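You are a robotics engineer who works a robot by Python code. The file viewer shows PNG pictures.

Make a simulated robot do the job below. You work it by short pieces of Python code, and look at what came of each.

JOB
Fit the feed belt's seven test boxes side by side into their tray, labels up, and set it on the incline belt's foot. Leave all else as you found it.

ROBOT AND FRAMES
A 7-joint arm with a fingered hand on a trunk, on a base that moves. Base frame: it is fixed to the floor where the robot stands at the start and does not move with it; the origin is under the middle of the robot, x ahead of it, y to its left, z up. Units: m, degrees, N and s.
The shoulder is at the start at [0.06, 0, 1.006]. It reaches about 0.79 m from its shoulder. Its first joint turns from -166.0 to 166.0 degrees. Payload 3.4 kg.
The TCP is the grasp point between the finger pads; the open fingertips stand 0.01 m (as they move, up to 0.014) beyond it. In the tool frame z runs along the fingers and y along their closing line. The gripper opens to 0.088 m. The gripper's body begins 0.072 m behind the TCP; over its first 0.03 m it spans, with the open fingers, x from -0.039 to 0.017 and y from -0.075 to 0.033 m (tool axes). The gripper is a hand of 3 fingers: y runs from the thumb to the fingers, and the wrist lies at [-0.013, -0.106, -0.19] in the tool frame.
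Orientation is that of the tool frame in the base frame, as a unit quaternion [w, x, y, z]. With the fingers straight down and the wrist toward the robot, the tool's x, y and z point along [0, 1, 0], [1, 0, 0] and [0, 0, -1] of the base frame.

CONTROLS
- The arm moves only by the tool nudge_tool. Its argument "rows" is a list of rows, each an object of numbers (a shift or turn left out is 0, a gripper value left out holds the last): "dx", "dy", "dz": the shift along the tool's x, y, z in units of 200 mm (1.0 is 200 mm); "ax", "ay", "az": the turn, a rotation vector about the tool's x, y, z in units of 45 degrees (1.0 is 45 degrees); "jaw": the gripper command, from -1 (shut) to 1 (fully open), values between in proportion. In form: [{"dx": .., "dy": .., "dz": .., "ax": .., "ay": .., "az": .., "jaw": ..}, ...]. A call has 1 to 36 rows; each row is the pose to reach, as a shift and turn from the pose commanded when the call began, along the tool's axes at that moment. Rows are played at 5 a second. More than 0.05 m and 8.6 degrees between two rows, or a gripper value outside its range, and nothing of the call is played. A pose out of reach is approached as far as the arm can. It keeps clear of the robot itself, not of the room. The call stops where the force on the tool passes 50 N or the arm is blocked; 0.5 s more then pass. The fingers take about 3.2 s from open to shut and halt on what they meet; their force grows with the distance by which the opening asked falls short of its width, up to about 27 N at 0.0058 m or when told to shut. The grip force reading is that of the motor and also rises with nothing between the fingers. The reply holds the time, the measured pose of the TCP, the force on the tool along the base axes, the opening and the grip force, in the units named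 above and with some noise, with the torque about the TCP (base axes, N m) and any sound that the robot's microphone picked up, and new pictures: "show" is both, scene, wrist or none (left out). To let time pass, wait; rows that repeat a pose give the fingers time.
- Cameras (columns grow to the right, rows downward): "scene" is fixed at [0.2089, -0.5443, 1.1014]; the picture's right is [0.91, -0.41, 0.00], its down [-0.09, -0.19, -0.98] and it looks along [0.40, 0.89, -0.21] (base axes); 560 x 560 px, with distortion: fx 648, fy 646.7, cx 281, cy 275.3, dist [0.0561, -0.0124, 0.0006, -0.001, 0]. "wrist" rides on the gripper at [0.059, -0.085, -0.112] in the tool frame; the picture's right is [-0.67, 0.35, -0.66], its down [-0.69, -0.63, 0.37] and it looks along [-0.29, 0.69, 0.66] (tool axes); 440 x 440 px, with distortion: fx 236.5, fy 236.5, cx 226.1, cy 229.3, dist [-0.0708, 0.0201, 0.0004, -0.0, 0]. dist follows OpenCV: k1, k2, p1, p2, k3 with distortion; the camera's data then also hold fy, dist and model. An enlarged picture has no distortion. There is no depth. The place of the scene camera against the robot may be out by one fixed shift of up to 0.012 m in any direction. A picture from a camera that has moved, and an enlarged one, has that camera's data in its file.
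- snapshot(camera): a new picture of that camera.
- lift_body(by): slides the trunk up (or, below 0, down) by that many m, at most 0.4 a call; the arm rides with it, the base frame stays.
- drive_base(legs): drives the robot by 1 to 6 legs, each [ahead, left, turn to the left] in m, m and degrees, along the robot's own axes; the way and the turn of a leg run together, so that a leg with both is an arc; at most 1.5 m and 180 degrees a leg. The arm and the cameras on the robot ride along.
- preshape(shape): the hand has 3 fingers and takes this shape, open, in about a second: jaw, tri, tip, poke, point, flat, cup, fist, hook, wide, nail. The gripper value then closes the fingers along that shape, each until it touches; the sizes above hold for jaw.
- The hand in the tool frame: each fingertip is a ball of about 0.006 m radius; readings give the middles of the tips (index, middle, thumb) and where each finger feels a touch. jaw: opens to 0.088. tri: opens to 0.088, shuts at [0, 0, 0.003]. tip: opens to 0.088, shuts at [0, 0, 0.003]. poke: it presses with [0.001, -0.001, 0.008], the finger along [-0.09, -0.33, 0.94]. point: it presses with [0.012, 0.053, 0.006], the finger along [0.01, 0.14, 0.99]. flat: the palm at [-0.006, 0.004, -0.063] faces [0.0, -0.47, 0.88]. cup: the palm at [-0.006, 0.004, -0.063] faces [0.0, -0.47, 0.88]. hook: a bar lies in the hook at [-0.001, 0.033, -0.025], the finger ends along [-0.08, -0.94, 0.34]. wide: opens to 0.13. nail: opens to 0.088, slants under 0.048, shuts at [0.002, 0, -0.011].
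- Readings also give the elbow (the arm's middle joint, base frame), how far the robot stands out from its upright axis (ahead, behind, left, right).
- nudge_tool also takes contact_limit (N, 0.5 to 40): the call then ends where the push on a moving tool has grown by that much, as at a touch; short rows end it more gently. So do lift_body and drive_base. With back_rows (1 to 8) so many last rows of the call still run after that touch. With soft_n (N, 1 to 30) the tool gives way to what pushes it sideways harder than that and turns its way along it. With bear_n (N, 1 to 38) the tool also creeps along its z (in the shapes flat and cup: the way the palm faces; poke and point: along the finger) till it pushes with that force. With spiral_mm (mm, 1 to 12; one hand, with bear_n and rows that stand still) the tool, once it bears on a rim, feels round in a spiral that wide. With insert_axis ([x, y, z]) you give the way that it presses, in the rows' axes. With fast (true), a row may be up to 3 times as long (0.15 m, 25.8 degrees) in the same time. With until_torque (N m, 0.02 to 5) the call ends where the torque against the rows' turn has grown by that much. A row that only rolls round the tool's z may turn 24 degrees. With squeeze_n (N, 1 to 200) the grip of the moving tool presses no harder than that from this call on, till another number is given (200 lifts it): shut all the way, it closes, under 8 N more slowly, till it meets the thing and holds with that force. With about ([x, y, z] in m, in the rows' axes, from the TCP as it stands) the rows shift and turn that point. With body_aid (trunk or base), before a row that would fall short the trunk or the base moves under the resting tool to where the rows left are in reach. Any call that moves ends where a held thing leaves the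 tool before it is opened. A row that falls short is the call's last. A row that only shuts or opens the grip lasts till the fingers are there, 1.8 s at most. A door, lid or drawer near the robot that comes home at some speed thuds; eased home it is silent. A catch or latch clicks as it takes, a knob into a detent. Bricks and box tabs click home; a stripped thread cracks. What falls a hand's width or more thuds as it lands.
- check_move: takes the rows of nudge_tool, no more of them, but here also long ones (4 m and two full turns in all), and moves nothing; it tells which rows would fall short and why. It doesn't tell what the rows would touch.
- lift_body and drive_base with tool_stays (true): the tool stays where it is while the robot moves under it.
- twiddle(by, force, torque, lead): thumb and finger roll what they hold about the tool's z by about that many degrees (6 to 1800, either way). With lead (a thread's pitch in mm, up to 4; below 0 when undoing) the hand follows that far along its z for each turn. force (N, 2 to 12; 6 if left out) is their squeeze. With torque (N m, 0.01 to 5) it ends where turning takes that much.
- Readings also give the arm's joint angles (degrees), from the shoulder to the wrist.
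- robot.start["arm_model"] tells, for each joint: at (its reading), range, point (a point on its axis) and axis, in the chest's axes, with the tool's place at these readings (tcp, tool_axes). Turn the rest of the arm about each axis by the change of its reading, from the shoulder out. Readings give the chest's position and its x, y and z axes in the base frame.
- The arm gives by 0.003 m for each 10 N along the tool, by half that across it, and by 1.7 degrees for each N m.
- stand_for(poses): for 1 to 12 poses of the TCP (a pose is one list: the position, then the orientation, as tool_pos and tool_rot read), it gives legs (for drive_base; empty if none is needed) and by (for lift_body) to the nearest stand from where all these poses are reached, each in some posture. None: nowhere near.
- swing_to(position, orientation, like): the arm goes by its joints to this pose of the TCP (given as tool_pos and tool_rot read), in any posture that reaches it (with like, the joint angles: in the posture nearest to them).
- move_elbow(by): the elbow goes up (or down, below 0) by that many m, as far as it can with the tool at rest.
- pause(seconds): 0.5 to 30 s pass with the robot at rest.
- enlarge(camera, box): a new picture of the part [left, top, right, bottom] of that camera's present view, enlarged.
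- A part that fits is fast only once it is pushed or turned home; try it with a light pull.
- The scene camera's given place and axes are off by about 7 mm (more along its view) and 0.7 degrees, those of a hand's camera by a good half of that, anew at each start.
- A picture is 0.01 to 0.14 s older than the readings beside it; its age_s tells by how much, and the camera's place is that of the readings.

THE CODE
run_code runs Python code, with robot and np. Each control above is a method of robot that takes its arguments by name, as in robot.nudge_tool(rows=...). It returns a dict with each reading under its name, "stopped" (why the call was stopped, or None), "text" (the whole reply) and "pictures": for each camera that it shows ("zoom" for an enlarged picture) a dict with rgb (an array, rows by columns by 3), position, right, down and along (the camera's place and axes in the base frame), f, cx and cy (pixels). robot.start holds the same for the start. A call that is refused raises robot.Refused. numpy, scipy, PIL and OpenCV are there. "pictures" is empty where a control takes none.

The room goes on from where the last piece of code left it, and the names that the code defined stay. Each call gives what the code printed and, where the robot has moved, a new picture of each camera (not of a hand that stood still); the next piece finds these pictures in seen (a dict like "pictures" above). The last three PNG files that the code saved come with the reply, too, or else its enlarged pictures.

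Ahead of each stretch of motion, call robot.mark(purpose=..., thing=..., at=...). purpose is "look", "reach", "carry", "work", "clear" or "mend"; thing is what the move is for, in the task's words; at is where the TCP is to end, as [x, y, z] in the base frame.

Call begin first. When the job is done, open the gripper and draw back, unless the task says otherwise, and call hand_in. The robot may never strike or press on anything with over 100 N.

Request:
begin()

```text
The code runs in /workdir/runs/start0.
clock: 0.0
tool_pos: [0.2755, 0.2021, 0.9329]
tool_rot: [0.0, 0.707, 0.707, -0.001]
ft_force: [0.1, -1.1, 0.0]
torque: [0.0, -0.01, 0.03]
grip_width: 0.0876
grasp_force: 0.0
shape: jaw
fingertips: [[0.0042, 0.0494, 0.0015], [-0.0092, 0.0496, 0.0024], [-0.0005, -0.0499, 0.0018]]
joint angles: [-28.1, -24.3, 27.9, 143.6, -30.0, 40.1, 76.1]
elbow: [-0.0169, -0.0244, 1.2548]
trunk travel left (down, up): [-0.479, 0.111]
robot x, y, heading: [-0.0038, -0.0003, 0.1]
stands out: [0.338, 0.245, 0.28, 0.236]
chest position: [-0.0009, -0.0, 1.0071]
chest axes: [[1.0, 0.0, 0.0009], [0.0, 1.0, -0.0007], [-0.0009, 0.0007, 1.0]]
at 0 s; pictures: scene, wrist
```

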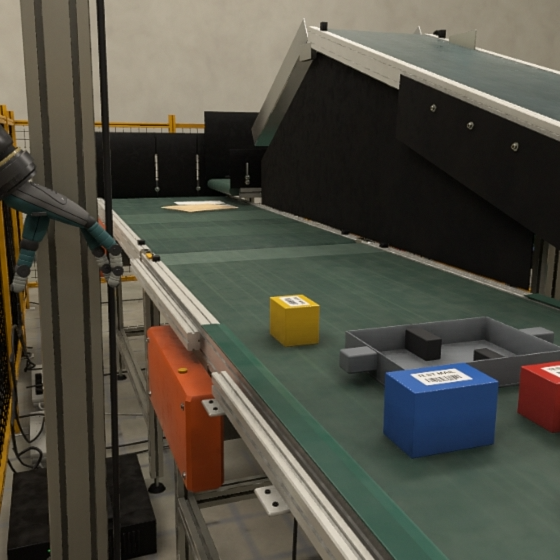

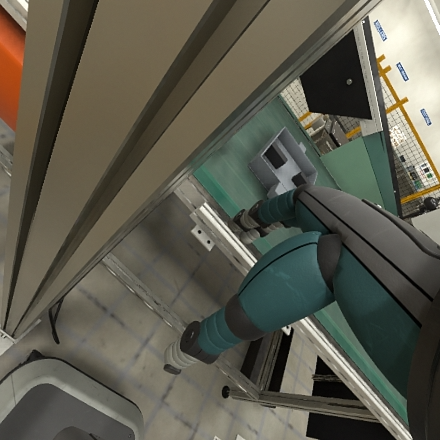

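```python
import json
s=robot.start
for k,v in s.items():
    if k!='pictures': print(k,':',v)
for c,p in s['pictures'].items():
    print(c,{k:v for k,v in p.items() if k!='rgb'})
from PIL import Image
Image.fromarray(s['pictures']['scene']['rgb']).resize((1120,1120),Image.LANCZOS).save('s.png')
Image.fromarray(s['pictures']['wrist']['rgb']).resize((1100,1100),Image.LANCZOS).save('w.png')
print([m for m in dir(robot) if not m.startswith('_')])
```

```text
stopped : None
text : clock: 0.0
tool_pos: [0.2755, 0.2021, 0.9329]
tool_rot: [0.0, 0.707, 0.707, -0.001]
ft_force: [0.1, -1.1, 0.0]
torque: [0.0, -0.01, 0.03]
grip_width: 0.0876
grasp_force: 0.0
shape: jaw
fingertips: [[0.0042, 0.0494, 0.0015], [-0.0092, 0.0496, 0.0024], [-0.0005, -0.0499, 0.0018]]
joint angles: [-28.1, -24.3, 27.9, 143.6, -30.0, 40.1, 76.1]
elbow: [-0.0169, -0.0244, 1.2548]
trunk travel left (down, up): [-0.479, 0.111]
robot x, y, heading: [-0.0038, -0.0003, 0.1]
stands out: [0.338, 0.245, 0.28, 0.236]
chest position: [-0.0009, -0.0, 1.0071]
chest axes: [[1.0, 0.0, 0.0009], [0.0, 1.0, -0.0007], [-0.0009, 0.0007, 1.0]]
clock : 0.0
tool_pos : [0.2755, 0.2021, 0.9329]
tool_rot : [0.0, 0.707, 0.707, -0.001]
ft_force : [0.1, -1.1, 0.0]
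torque : [0.0, -0.01, 0.03]
grip_width : 0.0876
grasp_force : 0.0
shape : jaw
fingertips : [[0.0042, 0.0494, 0.0015], [-0.0092, 0.0496, 0.0024], [-0.0005, -0.0499, 0.0018]]
joint angles : [-28.1, -24.3, 27.9, 143.6, -30.0, 40.1, 76.1]
elbow : [-0.0169, -0.0244, 1.2548]
trunk travel left (down, up) : [-0.479, 0.111]
robot x, y, heading : [-0.0038, -0.0003, 0.1]
stands out : [0.338, 0.245, 0.28, 0.236]
chest position : [-0.0009, -0.0, 1.0071]
chest axes : [[1.0, 0.0, 0.0009], [0.0, 1.0, -0.0007], [-0.0009, 0.0007, 1.0]]
arm_model : {'at': [-28.06, -24.34, 27.95, 143.6, -29.99, 40.15, 76.1], 'range': [[-164.0, 164.0], [-84.0, 118.0], [-147.0, 147.0], [2.0, 147.0], [-164.0, 164.0], [-115.0, 115.0], [-172.0, 172.0]], 'point': [[0.0607, -0.0006, -0.1532], [0.0609, -0.0007, 0.0003], [0.0325, -0.0159, 0.0715], [-0.0168, -0.0243, 0.2501], [0.0473, 0.0559, 0.2272], [0.1704, 0.1882, 0.1179], [0.2125, 0.1883, 0.062]], 'axis': [[-0.0009, 0.0007, -1.0], [-0.4704, 0.8825, 0.0011], [-0.3629, -0.1945, 0.9113], [-0.7925, 0.5788, -0.192], [0.5829, 0.6265, -0.5174], [-0.776, 0.2404, -0.5832], [0.6009, 0.0008, -0.7993]], 'slides': [False, False, False, False, False, False, False], 'tcp': [0.2761, 0.2011, -0.072], 'tool_axes': [[-0.0004, 1.0, 0.0007], [1.0, 0.0004, -0.0011], [-0.0011, 0.0007, -1.0]]}
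scene {'position': array([ 0.2089, -0.5443,  1.1014]), 'right': array([ 0.9102, -0.4142,  0.    ]), 'down': array([-0.0874, -0.192 , -0.9775]), 'along': array([ 0.4049,  0.8897, -0.2109]), 'f': 648.0, 'cx': 281.0, 'cy': 275.3, 'fy': 646.7, 'dist': array([ 0.0561, -0.0124,  0.0006, -0.001 ,  0.    ]), 'model': 'radial', 'age_s': 0.053}
wrist {'position': array([0.1889, 0.2615, 1.0469]), 'right': array([ 0.3486, -0.6698,  0.6556]), 'down': array([-0.629 , -0.6858, -0.3663]), 'along': array([ 0.6949, -0.2846, -0.6604]), 'f': 236.5, 'cx': 226.1, 'cy': 229.3, 'fy': 236.5, 'dist': array([-0.0708,  0.0201,  0.0004, -0.    ,  0.    ]), 'model': 'radial', 'age_s': 0.035}
['Refused', 'start']
at 0 s; pictures: s.png, w.png
```

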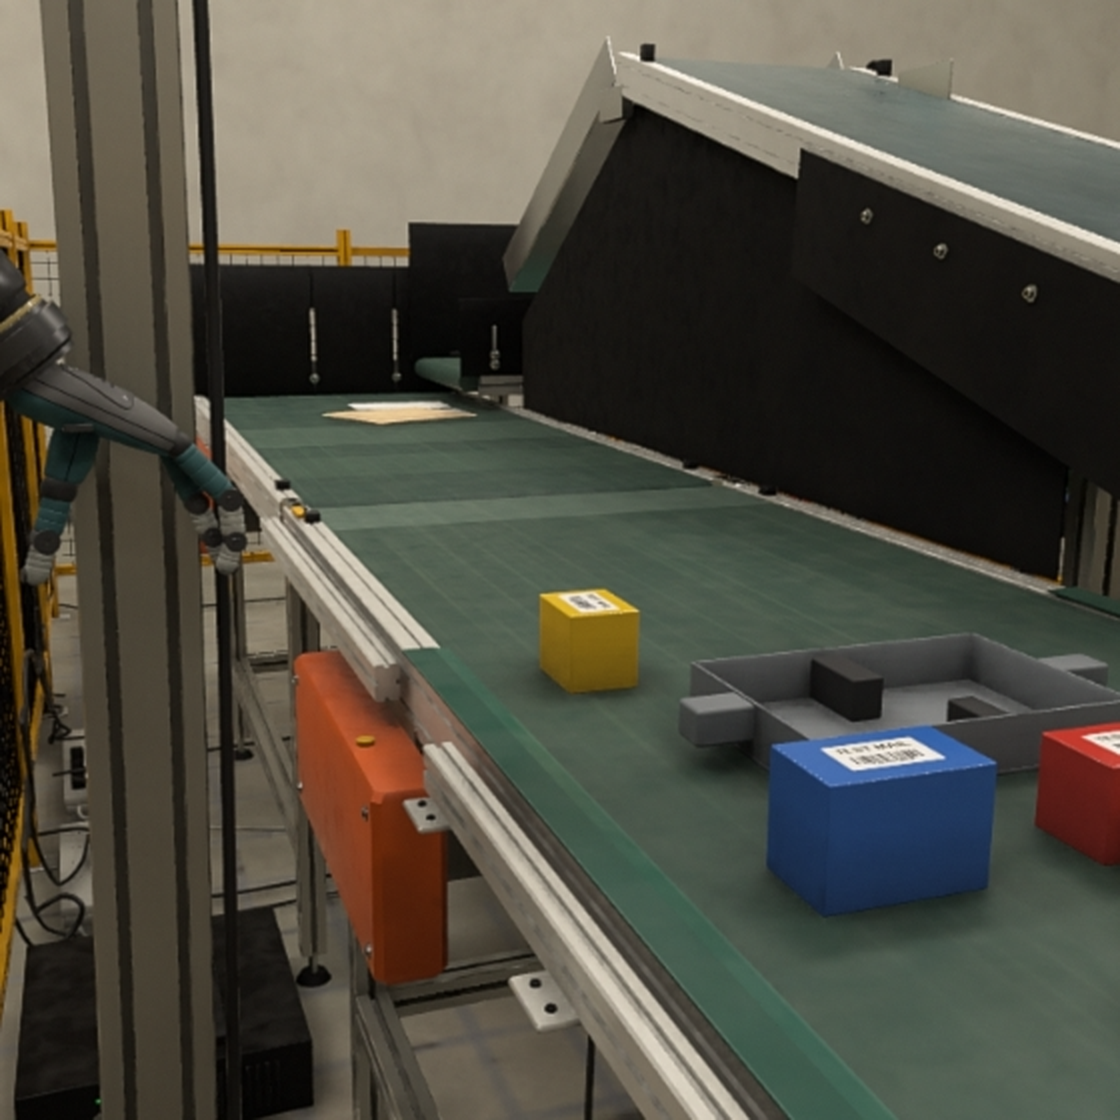

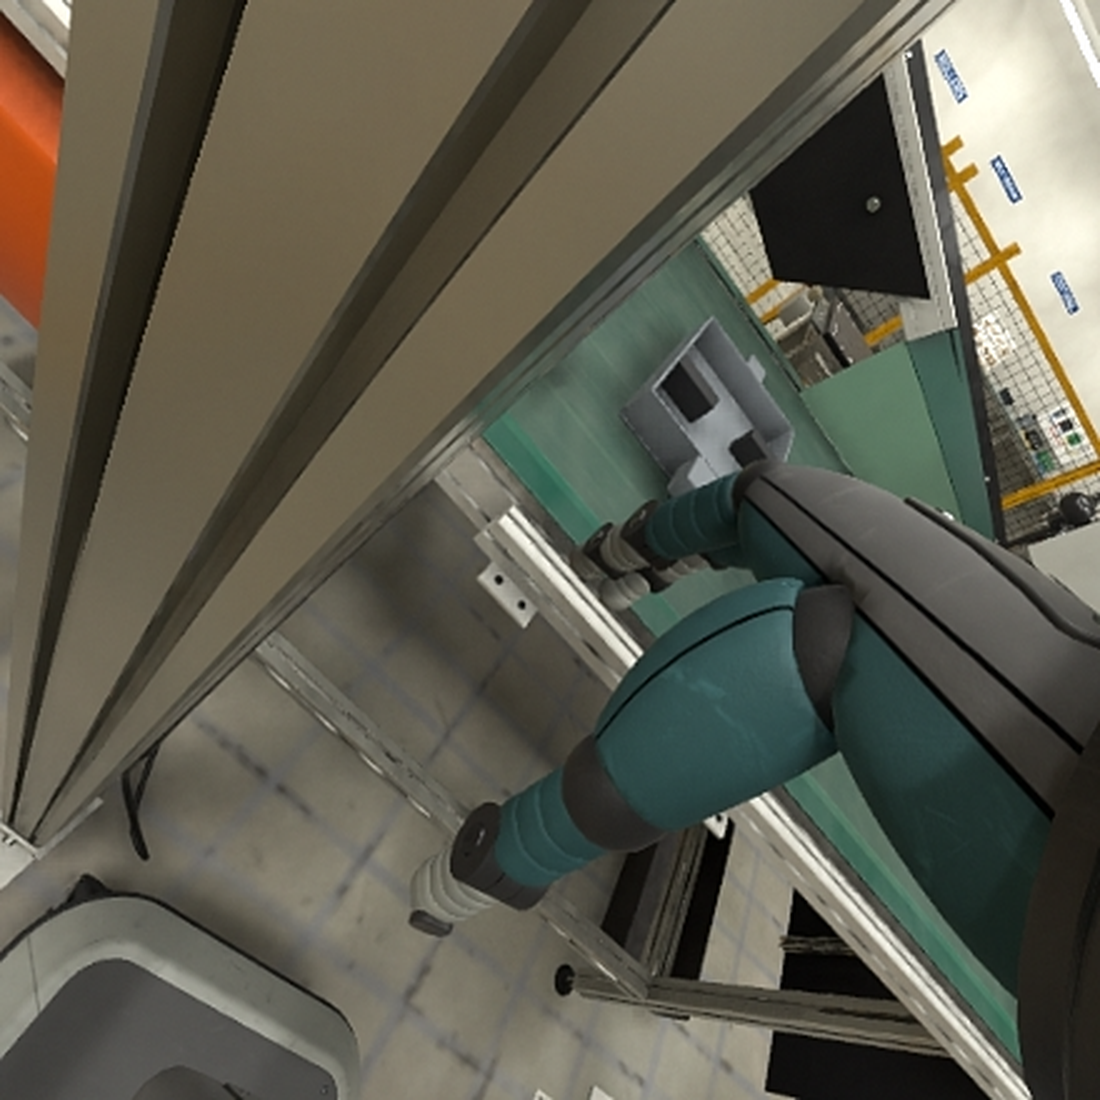

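```python
import cv2
def zoom(cam,box,name=None):
    r=robot.enlarge(camera=cam,box=list(box))
    p=r['pictures']['zoom']
    if name: Image.fromarray(p['rgb']).save(name)
    return p
z1=zoom('scene',[330,270,560,500],'z1.png')
print({k:v for k,v in z1.items() if k!='rgb'},z1['rgb'].shape)
z2=zoom('wrist',[230,100,350,220],'z2.png')
print({k:v for k,v in z2.items() if k!='rgb'},z2['rgb'].shape)
z3=zoom('wrist',[270,0,440,230],'z3.png')
```

```text
{'position': array([ 0.2089, -0.5443,  1.1014]), 'right': array([ 0.9102, -0.4142,  0.    ]), 'down': array([-0.0874, -0.192 , -0.9775]), 'along': array([ 0.4049,  0.8897, -0.2109]), 'f': 1585.7, 'cx': -118.2, 'cy': 12.9, 'age_s': 0.053} (560, 560, 3)
{'position': array([0.1889, 0.2615, 1.0469]), 'right': array([ 0.3486, -0.6698,  0.6556]), 'down': array([-0.629 , -0.6858, -0.3663]), 'along': array([ 0.6949, -0.2846, -0.6604]), 'f': 832.6, 'cx': -13.4, 'cy': 472.5, 'age_s': 0.035} (440, 440, 3)
at 0 s; pictures: z1.png, z2.png, z3.png
```

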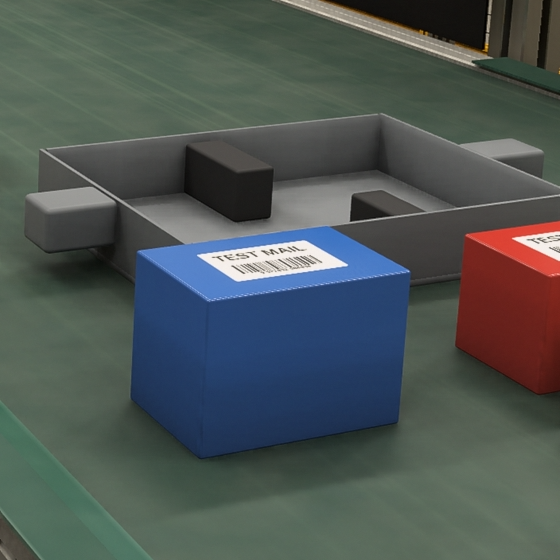

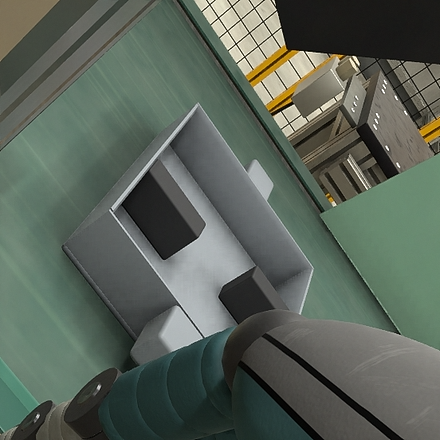

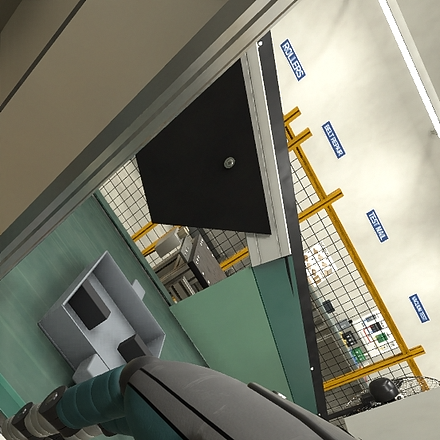

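```python
from scipy.spatial.transform import Rotation as Rot
def camR(p): return np.array([p['right'],p['down'],p['along']],float).T
def camK(p): return np.array([[p['f'],0,p['cx']],[0,p.get('fy',p['f']),p['cy']],[0,0,1.]])
def camD(p): return np.array(p.get('dist',np.zeros(5)),float)
def ray(p,uv):
    n=cv2.undistortPointsIter(np.array([[uv]],float),camK(p),camD(p),None,None,(3,100,1e-9))[0,0]
    d=camR(p)@np.array([n[0],n[1],1.]); return np.array(p['position'],float),d/np.linalg.norm(d)
def onz(p,uv,z):
    o,d=ray(p,uv); return o+d*(z-o[2])/d[2]
def proj(p,P):
    P=np.atleast_2d(np.array(P,float)); c=(P-np.array(p['position']))@camR(p)
    uv,_=cv2.projectPoints(c,np.zeros(3),np.zeros(3),camK(p),camD(p)); return uv[:,0]
def tri(obs):
    A=np.zeros((3,3));b=np.zeros(3);rs=[]
    for p,uv in obs:
        o,d=ray(p,uv);M=np.eye(3)-np.outer(d,d);A+=M;b+=M@o;rs.append((o,M))
    X=np.linalg.solve(A,b); return X,[round(float(np.linalg.norm(M@(X-o))),4) for o,M in rs]
np.set_printoptions(precision=4,suppress=True)
S0=s['pictures']['scene'];W0=s['pictures']['wrist']
print('tray far-left top',tri([(z1,(381,114)),(z2,(198,103))]))
print('tray near-left top',tri([(z1,(40,150)),(z2,(111,209))]))
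print('block top corner', tri([(z1,(273,168)),(z2,(204,224))]))
for z in (0.74,0.76,0.78,0.8):
    print(z,[onz(z1,uv,z) for uv in [(131,400),(201,459),(398,423)]])
```

```text
tray far-left top (array([0.8611, 0.1666, 0.8394]), [0.002, 0.002])
tray near-left top (array([0.6345, 0.183 , 0.8401]), [0.0032, 0.0032])
block top corner (array([0.7422, 0.1172, 0.8345]), [0.0033, 0.0033])
0.74 [array([0.6323, 0.081 , 0.74  ]), array([0.628 , 0.0153, 0.74  ]), array([0.7378, 0.0053, 0.74  ])]
0.76 [array([0.6088, 0.0464, 0.76  ]), array([ 0.6048, -0.0157,  0.76  ]), array([ 0.7085, -0.0251,  0.76  ])]
0.78 [array([0.5854, 0.0118, 0.78  ]), array([ 0.5817, -0.0467,  0.78  ]), array([ 0.6792, -0.0555,  0.78  ])]
0.8 [array([ 0.562 , -0.0228,  0.8   ]), array([ 0.5585, -0.0776,  0.8   ]), array([ 0.65  , -0.0859,  0.8   ])]
at 0 s; pictures: none, as the robot has not moved
```

```python
def onvert(p,uv,xy):
    o,d=ray(p,uv); t=((np.array(xy)-o[:2])@d[:2])/(d[:2]@d[:2]); return o+d*t
a=onz(z2,(111,209),0.84);print(a, onvert(z2,(63,246),a[:2]))
for uv in [(198,103),(313,267),(111,209)]: print('rim',onz(z2,uv,0.84))
for uv in [(40,150),(381,114),(558,193),(185,243)]: print('rim s',onz(z1,uv,0.84))
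print('bracket',tri([(S0,(422/2,802/2)),(W0,(499/2.5,580/2.5))]))
print('green strip end',tri([(S0,(402/2,652/2)),(W0,(485/2.5,436/2.5))]))
print('thumb',proj(S0,[0.2755-0.05,0.2021,0.931]),proj(W0,[0.2755-0.05,0.2021,0.931]))
zb=0.79
for n,uv in dict(y1=(541,667),y2=(568,692),y3=(637,686),b1=(768,865),b2=(826,914),b3=(988,886),r1=(1036,826),r2=(1107,864),e1=(438,650),e2=(895,1118),f1=(1055,592),f2=(690,470)).items(): print(n,onz(S0,(uv[0]/2-.25,uv[1]/2-.25),zb))
for n,uv in dict(i1=(320,215),i2=(400,335),i3=(195,0)).items(): print(n,onz(z2,uv,zb), ray(z2,uv)[1])
for n,uv in dict(a=(255,265),b=(290,256),c=(310,420),d=(275,410),e=(168,307)).items(): print(n, ray(z3,uv)[1])
print('post',ray(S0,(35,200))[1],ray(S0,(97,200))[1], onz(W0,(10,338),0))
```

```text
[0.6273 0.1838 0.84  ] [0.6272 0.1836 0.8026]
rim [0.8523 0.1677 0.84  ]
rim [0.8412 0.0117 0.84  ]
rim [0.6273 0.1838 0.84  ]
rim s [0.6408 0.1917 0.84  ]
rim s [0.8651 0.1704 0.84  ]
rim s [0.8448 0.017  0.84  ]
rim s [0.6285 0.0357 0.84  ]
bracket (array([0.438 , 0.1801, 0.7736]), [0.0068, 0.0068])
green strip end (array([0.4475, 0.2515, 0.8455]), [0.0114, 0.0114])
thumb [[  8.5079 295.5263]] [[180.3433 346.7872]]
y1 [0.6075 0.3733 0.79  ]
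y2 [0.6007 0.3066 0.79  ]
y3 [0.655  0.2979 0.79  ]
b1 [ 0.5764 -0.0024  0.79  ]
b2 [ 0.5726 -0.0595  0.79  ]
b3 [ 0.6668 -0.0684  0.79  ]
r1 [ 0.7441 -0.0218  0.79  ]
r2 [ 0.7429 -0.0737  0.79  ]
e1 [0.5479 0.4533 0.79  ]
e2 [ 0.5027 -0.1994  0.79  ]
f1 [1.1705 0.3935 0.79  ]
f2 [1.2492 1.2476 0.79  ]
i1 [ 1.1178 -0.0461  0.79  ] [ 0.9182 -0.304  -0.2539]
i2 [ 1.0988 -0.2103  0.79  ] [ 0.8611 -0.4465 -0.2431]
i3 [1.2035 0.2053 0.79  ] [ 0.968  -0.0536 -0.2451]
a [ 0.9395 -0.3297 -0.0927]
b [ 0.9363 -0.3487 -0.0411]
c [ 0.7883 -0.601  -0.1319]
d [ 0.8069 -0.5642 -0.175 ]
e [ 0.9185 -0.3022 -0.2549]
post [ 0.0676  0.9935 -0.0912] [ 0.1512  0.9841 -0.0934] [0.2261 0.2827 0.    ]
at 0 s; pictures: none, as the robot has not moved
```

```python
from scipy.spatial.transform import Slerp
def q2R(q): return Rot.from_quat([q[1],q[2],q[3],q[0]]).as_matrix()
def R2q(R):
    q=Rot.from_matrix(R).as_quat(); return [float(q[3]),float(q[0]),float(q[1]),float(q[2])]
R0=np.array([[0,1,0],[1,0,0],[0,0,-1.]]).T
def Rz(a): return Rot.from_euler('z',a,degrees=True).as_matrix()
def Ry(a): return Rot.from_euler('y',a,degrees=True).as_matrix()
def Rx(a): return Rot.from_euler('x',a,degrees=True).as_matrix()
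def ori(yaw=0,pitch=0,roll=0):
    # pitch>0: fingers swing forward (toward tool y)
    return Rz(yaw)@Ry(-pitch)@Rx(roll)@R0
class St: pass
st=St(); st.p=np.array(s['tool_pos']); st.R=q2R(s['tool_rot']); st.jaw=1.0; st.last=s
def sync(r):
    st.p=np.array(r['tool_pos']); st.R=q2R(r['tool_rot']); st.last=r
def brief(r):
    for k in ['stopped','clock','tool_pos','tool_rot','ft_force','torque','grip_width','grasp_force','joint angles','elbow','robot x, y, heading','trunk travel left (down, up)']:
        if k in r: print(k,':',r[k],end=' | ')
    print()
    known=set(s.keys())
    for k in r:
        if k not in known: print('  +',k,':',r[k])
def mkrow(p,R,jaw=None):
    d=st.R.T@(np.array(p)-st.p)/0.2; a=Rot.from_matrix(st.R.T@R).as_rotvec(degrees=True)/45
    row=dict(dx=d[0],dy=d[1],dz=d[2],ax=a[0],ay=a[1],az=a[2]); row={k:float(v) for k,v in row.items()}
    if jaw is not None: row['jaw']=float(np.clip(jaw,-1,1))
    return row
def plan(wps,step=0.04,astep=7.5):
    # wps: list of (pos,R,jaw[,step])
    out=[];p0,Ra,j0=st.p,st.R,st.jaw
    for w in wps:
        p1=np.array(w[0],float) if w[0] is not None else p0
        Rb=w[1] if w[1] is not None else Ra
        j1=w[2] if len(w)>2 and w[2] is not None else j0
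        sp=w[3] if len(w)>3 else step
        ang=np.degrees(Rot.from_matrix(Ra.T@Rb).magnitude())
        n=max(1,int(np.ceil(max(np.linalg.norm(p1-p0)/sp,ang/astep)-1e-6)))
        sl=Slerp([0,1],Rot.from_matrix([Ra,Rb]))
        for i in range(1,n+1):
            t=i/n; out.append((p0+(p1-p0)*t,sl(t).as_matrix(),(j0+(j1-j0)*t) if j1!=j0 else None))
        p0,Ra,j0=p1,Rb,j1
    return out,(p0,Ra,j0)
def check(wps,**k):
    P,_=plan(wps,**k); r=robot.check_move(rows=[mkrow(*x) for x in P][:36]); print(len(P),r['text']); return r
def go(wps,step=0.04,astep=7.5,quiet=False,**kw):
    P,end=plan(wps,step,astep)
    assert len(P)<=36,len(P)
    r=robot.nudge_tool(rows=[mkrow(*x) for x in P],**kw)
    st.p,st.R,st.jaw=end; st.last=r
    e=np.array(r['tool_pos'])-st.p; ea=np.degrees(Rot.from_matrix(st.R.T@q2R(r['tool_rot'])).magnitude())
    if r['stopped'] or np.linalg.norm(e)>0.008: sync(r); print('RESYNC')
    if not quiet: brief(r); print('err',e,round(ea,2))
    return r
check([([0.47,-0.18,1.16],ori(-25),None)])
print(robot.stand_for(poses=[[0.85,0.1,0.86]+R2q(ori(0)),[0.85,0.1,0.86]+R2q(ori(90)),[0.85,0.1,0.86]+R2q(ori(-90))])['text'])
```

```text
13 every row is in reach
fingertips at the last pose, as now bent (base frame): [[0.516, -0.197, 1.159], [0.511, -0.21, 1.158], [0.424, -0.159, 1.16]]
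legs: None
by: None
at 0 s; pictures: scene, wrist
```

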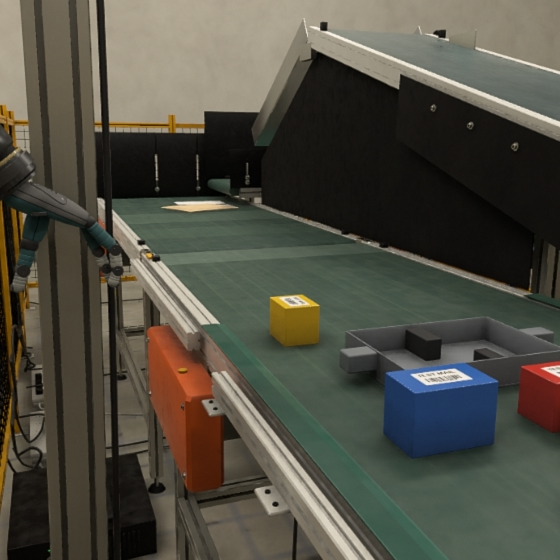

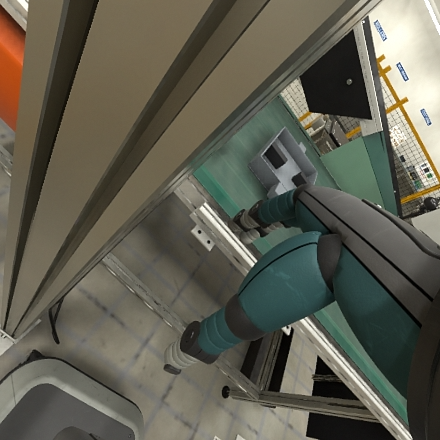

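```python
robot.mark(purpose='look',thing='test boxes and tray on the feed belt',at=[0.48,-0.2,1.12])
r=go([([0.31,0.08,0.99],ori(-5),None),([0.48,-0.2,1.12],ori(-25),None)],show='wrist')
W1=r['pictures']['wrist']
Image.fromarray(W1['rgb']).resize((1100,1100),Image.LANCZOS).save('w.png')
```

```text
stopped : None | clock : 4.0 | tool_pos : [0.4776, -0.2007, 1.1207] | tool_rot : [0.0, 0.843, 0.538, -0.001] | ft_force : [-0.4, -1.1, 0.7] | torque : [-0.01, 0.02, -0.05] | grip_width : 0.0877 | grasp_force : 0.1 | joint angles : [-81.2, -17.0, -93.8, 84.3, -24.7, 58.0, 12.7] | elbow : [0.08, -0.082, 1.2532] | robot x, y, heading : [-0.0038, -0.0003, 0.1] | trunk travel left (down, up) : [-0.479, 0.111] | 
  + joints allow a turn about the tool's z of : [90.0, -80.0]
err [-0.0024 -0.0007  0.0007] 0.15
at 4 s; pictures: scene, wrist, w.png
```

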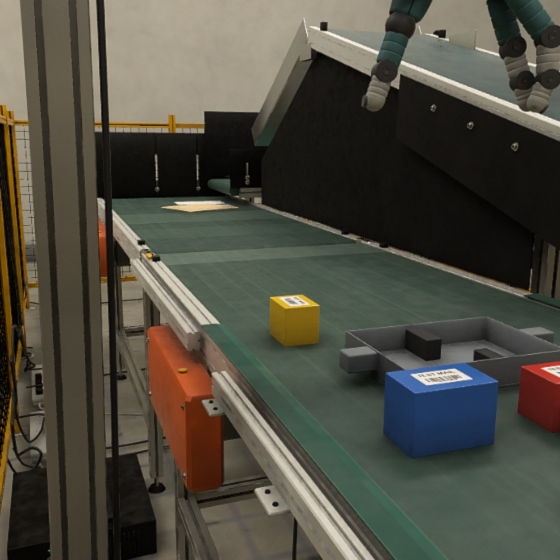

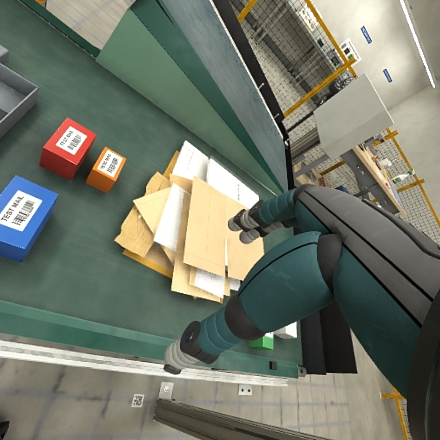

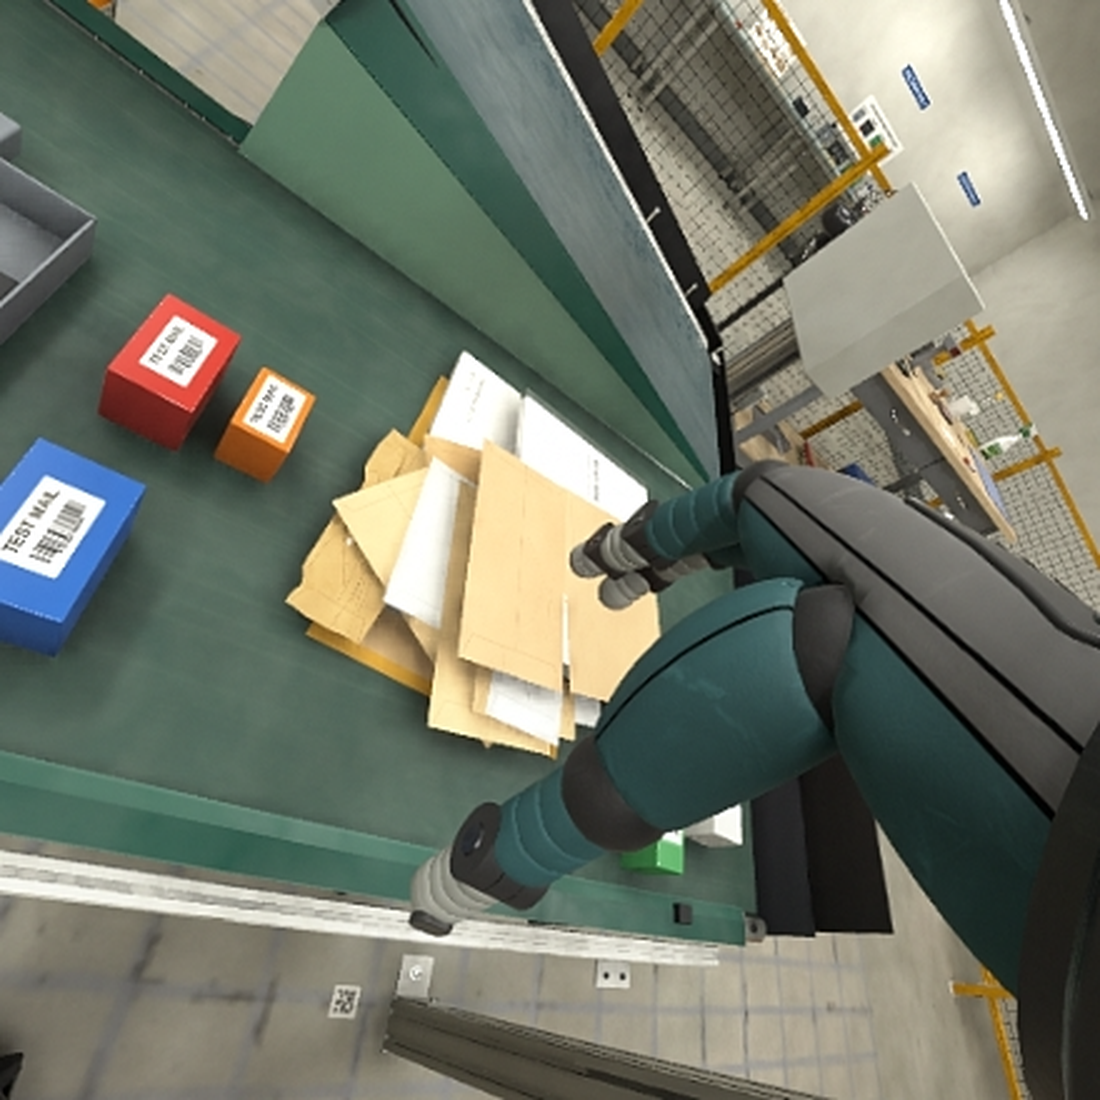

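```python
def w(uv): return ((uv[0]+.5)/2.5-.5,(uv[1]+.5)/2.5-.5)
for n,uv,z in [('green',(660,873),.8),('white',(725,846),.8),('beltend',(745,942),.8),('post',(385,1048),0),('post2',(395,1000),0),('orange',(265,484),.8),('inc',(243,152),.8),('inc2',(715,490),.8),('env',(287,600),.8),('env2',(428,727),.8),('rail',(100,900),.78),('rail2',(700,965),.78),('blk',(890,932),.8),('foot',(415,975),0)]:
    print(n,onz(W1,w(uv),z))
for uv in [(385,1048),(395,1000),(520,1100),(800,1098),(620,1040)]: print(ray(W1,w(uv)))
za=zoom('wrist',[0,100,140,240],'z1.png')
zb_=zoom('wrist',[220,280,360,420],'z2.png')
zc=zoom('wrist',[120,0,340,220],'z3.png')
ZW1={k:zoom('wrist',b) for k,b in dict(red=[30,108,104,182],orange=[68,132,142,206],blue=[0,170,96,266],tray=[0,40,100,140]).items()}
ZS={k:zoom('scene',b) for k,b in dict(yellow=[247,272,341,366],blue=[378,348,502,472],red=[466,345,560,439],tray1=[335,290,455,410],tray2=[440,290,560,410]).items()}
```

```text
green [ 0.4681 -0.6139  0.8   ]
white [ 0.503  -0.7294  0.8   ]
beltend [ 0.4056 -0.7517  0.8   ]
post [ 0.1949 -0.7503  0.    ]
post2 [ 0.2705 -0.7576  0.    ]
orange [ 0.7155 -0.1598  0.8   ]
inc [ 1.0765 -0.0273  0.8   ]
inc2 [ 1.0595 -0.7964  0.8   ]
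env [ 0.6267 -0.2019  0.8   ]
env2 [ 0.5591 -0.3347  0.8   ]
rail [ 0.4211 -0.1533  0.78  ]
rail2 [ 0.3842 -0.6955  0.78  ]
blk [ 0.4136 -1.1294  0.8   ]
foot [ 0.3115 -0.7941  0.    ]
(array([ 0.4259, -0.1105,  1.235 ]), array([-0.1638, -0.4538, -0.8759]))
(array([ 0.4259, -0.1105,  1.235 ]), array([-0.1108, -0.4613, -0.8803]))
(array([ 0.4259, -0.1105,  1.235 ]), array([-0.2146, -0.6007, -0.7701]))
(array([ 0.4259, -0.1105,  1.235 ]), array([-0.1957, -0.8383, -0.5088]))
(array([ 0.4259, -0.1105,  1.235 ]), array([-0.1477, -0.7064, -0.6922]))
at 4 s; pictures: z1.png, z2.png, z3.png
```

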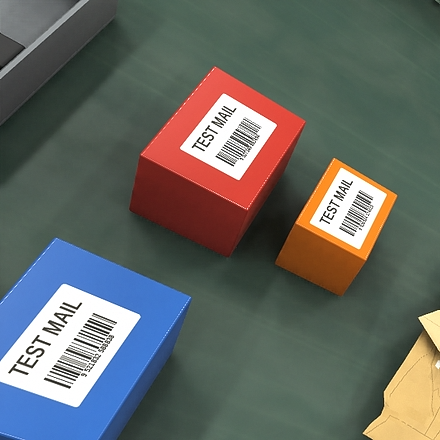

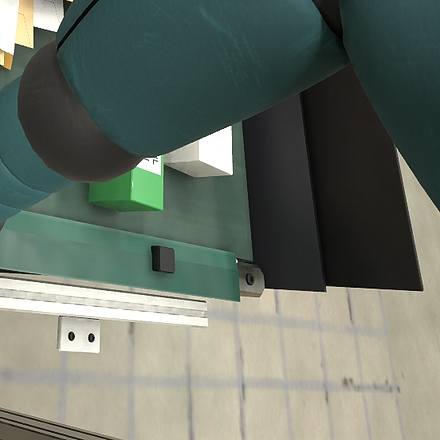

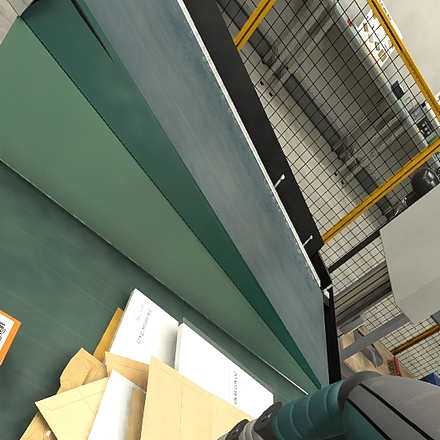

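```python
def hires(cam='wrist',n=3):
    S=440 if cam=='wrist' else 560
    out=[]
    for i in range(n):
        for j in range(n):
            a=int(S*i/n);b=int(S*j/n);L=int(np.ceil(S/n))+6
            a=min(max(a-3,0),S-L);b=min(max(b-3,0),S-L)
            out.append(zoom(cam,[a,b,a+L,b+L]))
    return out
def sample(pics,P):
    # P: HxWx3 world points
    H,Wd=P.shape[:2]; out=np.zeros((H,Wd,3),np.uint8)
    for p in pics:
        c=(P-np.array(p['position']))@camR(p); z=np.maximum(c[...,2],1e-6)
        x=c[...,0]/z;y=c[...,1]/z;k1,k2,p1,p2,k3=camD(p);r2=x*x+y*y
        f=1+k1*r2+k2*r2*r2
        xd=x*f+2*p1*x*y+p2*(r2+2*x*x);yd=y*f+p1*(r2+2*y*y)+2*p2*x*y
        K=camK(p);u=K[0,0]*xd+K[0,2];v=K[1,1]*yd+K[1,2]
        h,w_=p['rgb'].shape[:2]
        m=(c[...,2]>0.01)&(r2<4)&(u>=0)&(u<=w_-1)&(v>=0)&(v<=h-1)
        im=cv2.remap(p['rgb'],np.where(m,u,0).astype(np.float32),np.where(m,v,0).astype(np.float32),cv2.INTER_CUBIC)
        out[m]=im[m]
    return out
def upright(pics,az,el,f=500,size=(1200,1000),name=None):
    al=Rz(az)@Ry(-el)@np.array([1,0,0.]);ri=Rz(az)@np.array([0,-1,0.]);dn=np.cross(al,ri)
    u,v=np.meshgrid(np.arange(size[0]),np.arange(size[1]))
    P=np.array(pics[0]['position'])+al+((u-size[0]/2)/f)[...,None]*ri+((v-size[1]/2)/f)[...,None]*dn
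    im=sample(pics,P)
    if name: Image.fromarray(im).save(name)
    return dict(rgb=im,position=pics[0]['position'],right=ri,down=dn,along=al,f=f,cx=size[0]/2,cy=size[1]/2)
def topdown(pics,z,x0,x1,y0,y1,res,name=None,grid=0.1,polys=()):
    # up = +x, left = +y
    H=int(round((x1-x0)/res));Wd=int(round((y1-y0)/res))
    u,v=np.meshgrid(np.arange(Wd),np.arange(H))
    P=np.stack([x1-v*res,y1-u*res,np.full(u.shape,z)],-1)
    im=sample(pics,P).copy()
    if grid:
        for x in np.arange(np.ceil(x0/grid),np.floor(x1/grid)+1)*grid:
            vv=int(round((x1-x)/res)); cv2.putText(im,'%.2f'%x,(2,vv-2),0,0.4,(255,255,0),1)
            for y in np.arange(np.ceil(y0/grid),np.floor(y1/grid)+1)*grid:
                uu=int(round((y1-y)/res)); cv2.drawMarker(im,(uu,vv),(255,255,0),cv2.MARKER_CROSS,6,1)
                cv2.putText(im,'%.2f'%y,(uu+2,12),0,0.4,(255,255,0),1)
    for pl in polys:
        q=np.array([[(y1-a[1])/res,(x1-a[0])/res] for a in pl])
        cv2.polylines(im,[np.round(q*16).astype(np.int32)],True,(255,0,255),1,cv2.LINE_AA,4)
    if name: Image.fromarray(im).save(name)
    return im
H1=[W1]+hires()
U1=upright(H1,-50,-25,f=600,size=(1400,1100),name='u.png')
topdown(H1,0.8,0.2,1.5,-1.3,0.3,0.0013,'t.png');
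```

```text
at 4 s; pictures: u.png, t.png
```

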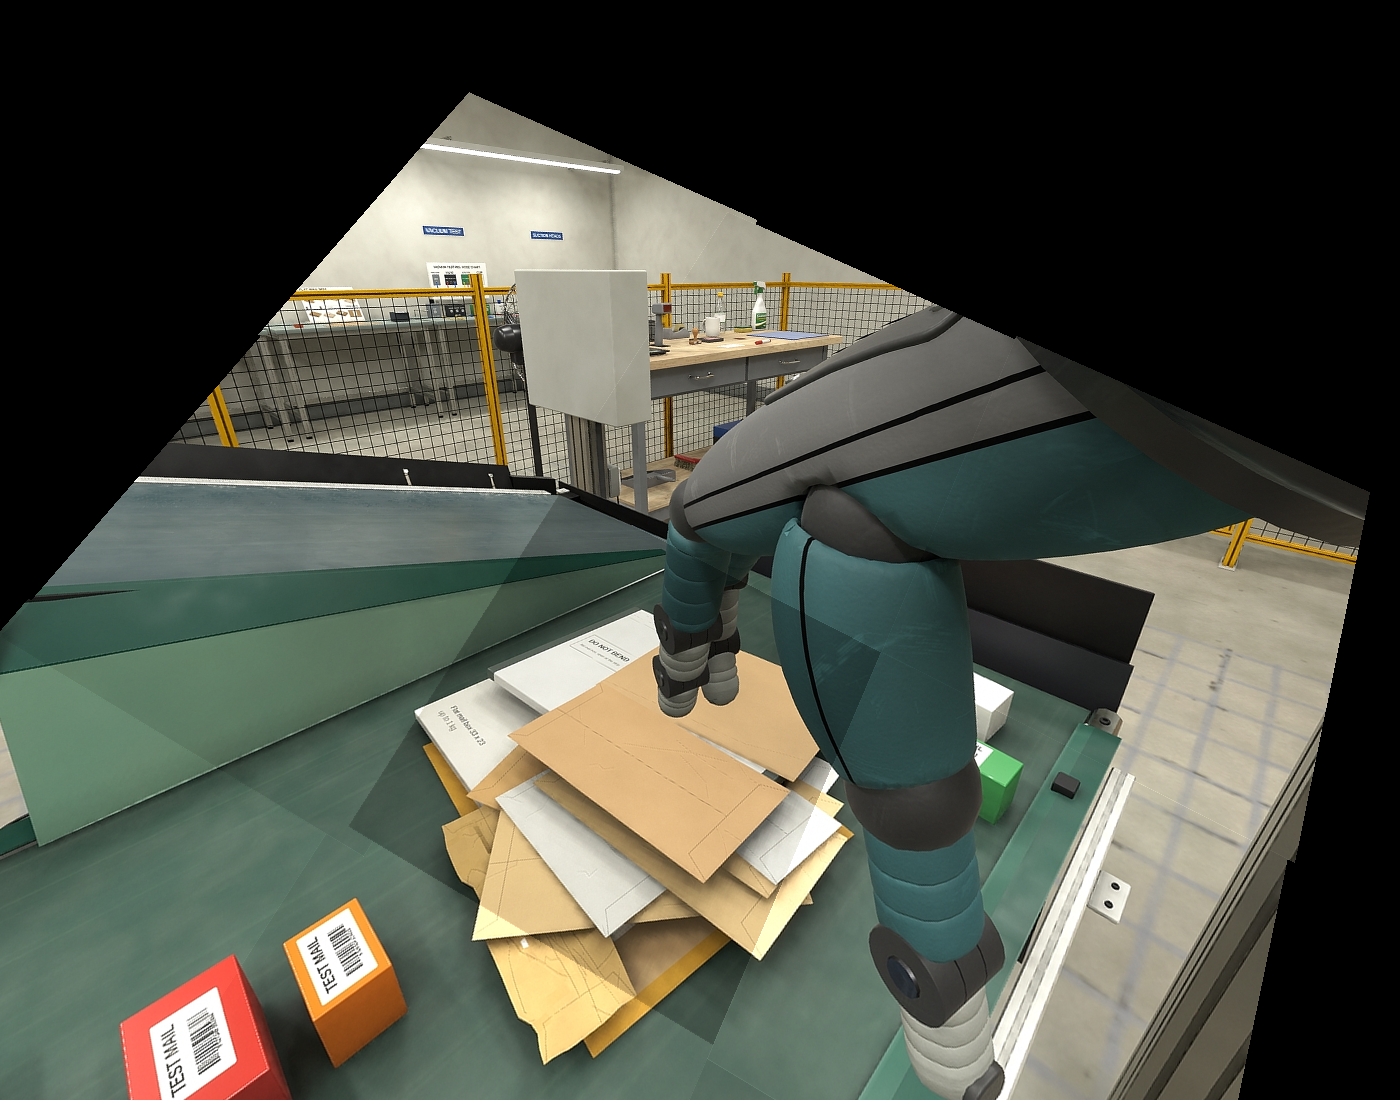

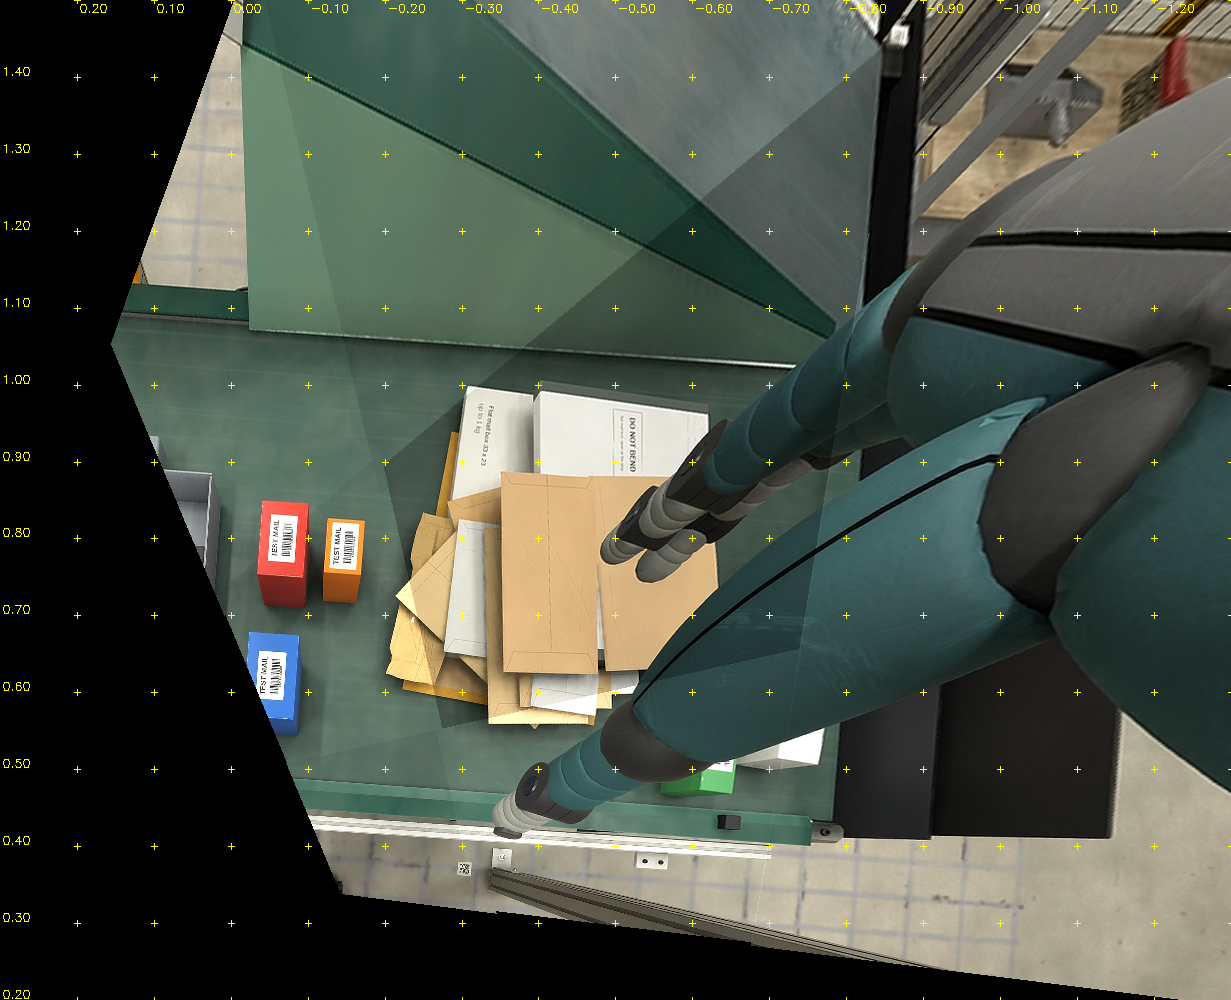

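```python
wp=[([0.43,-0.52,1.07],ori(-72),None)]
c=check(wp)
```

```text
9 would fall short: row 9 (row 9: the arm is stretched; short by 0.026 m and 3.0 degrees; the last pose is in reach with the trunk moved by 0.05 m; with body_aid the robot looks for a place from which the rows are in reach)
fingertips at the last pose, as now bent (base frame): [[0.45, -0.566, 1.068], [0.437, -0.571, 1.067], [0.414, -0.473, 1.069]]
at 4 s; pictures: scene, wrist
```

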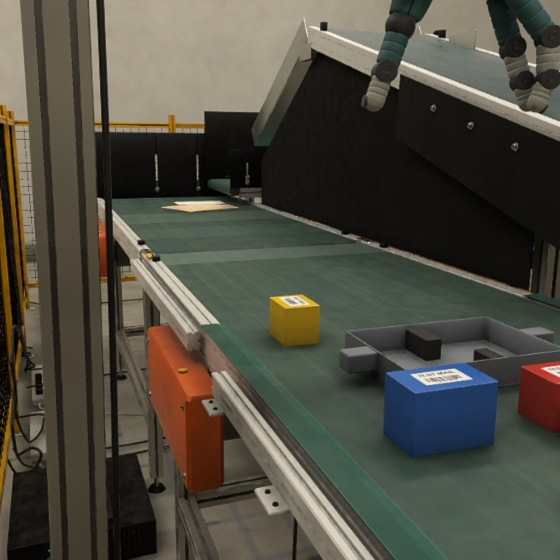

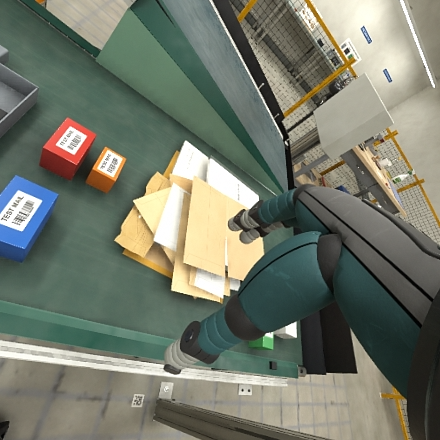

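```python
r1=r
Rt=q2R(r1['tool_rot']); CAM_R=Rt.T@camR(W1); CAM_T=Rt.T@(W1['position']-np.array(r1['tool_pos'])); print(CAM_T,CAM_R)
Rt=q2R(s['tool_rot']); print(Rt.T@(W0['position']-np.array(s['tool_pos'])),Rt.T@camR(W0))
def camat(p,R):
    c=R@CAM_R; d={k:W1[k] for k in ['f','fy','cx','cy','dist']}; d.update(position=np.array(p)+R@CAM_T,right=c[:,0],down=c[:,1],along=c[:,2]); return d
print(proj(camat([0.43,-0.48,1.05],ori(-72)),[[0.47,-0.56,.8],[0.5,-0.73,.8],[0.7,-0.7,.8],[1.0,-0.75,.8]]))
wp=[([0.43,-0.48,1.05],ori(-72),None)]
c=check(wp)
if 'every row' in c['text']:
    robot.mark(purpose='look',thing='test boxes at the right end of the feed belt',at=wp[-1][0])
    r=go(wp,show='wrist'); r2=r
    W2=r['pictures']['wrist']; H2=[W2]+hires()
    U2=upright(H2,-90,-30,f=600,size=(1400,1200),name='u.png')
```

```text
[ 0.0598 -0.085  -0.1143] [[-0.6716 -0.6835 -0.2859]
 [ 0.3446 -0.6298  0.6962]
 [-0.6559  0.3691  0.6585]]
[ 0.0592 -0.0868 -0.114 ] [[-0.6707 -0.6853 -0.2837]
 [ 0.3477 -0.6285  0.6958]
 [-0.6551  0.3682  0.6598]]
[[133.6548 264.9604]
 [191.6655 213.1444]
 [129.129  134.3006]
 [ 76.0456  17.2367]]
8 every row is in reach
fingertips at the last pose, as now bent (base frame): [[0.45, -0.526, 1.048], [0.437, -0.531, 1.047], [0.414, -0.433, 1.05]]
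stopped : None | clock : 6.1 | tool_pos : [0.4297, -0.4794, 1.0492] | tool_rot : [-0.004, 0.988, 0.155, 0.001] | ft_force : [-0.2, 0.0, 0.5] | torque : [0.03, 0.03, 0.03] | grip_width : 0.0877 | grasp_force : 0.1 | joint angles : [-108.6, -48.9, -125.3, 44.5, -60.5, 69.8, 38.4] | elbow : [0.1502, -0.1902, 1.1623] | robot x, y, heading : [-0.0038, -0.0003, 0.1] | trunk travel left (down, up) : [-0.479, 0.111] | 
  + joints allow a turn about the tool's z of : [20.0, -50.0]
err [-0.0003  0.0006 -0.0008] 0.5
at 6 s; pictures: scene, wrist, u.png
```

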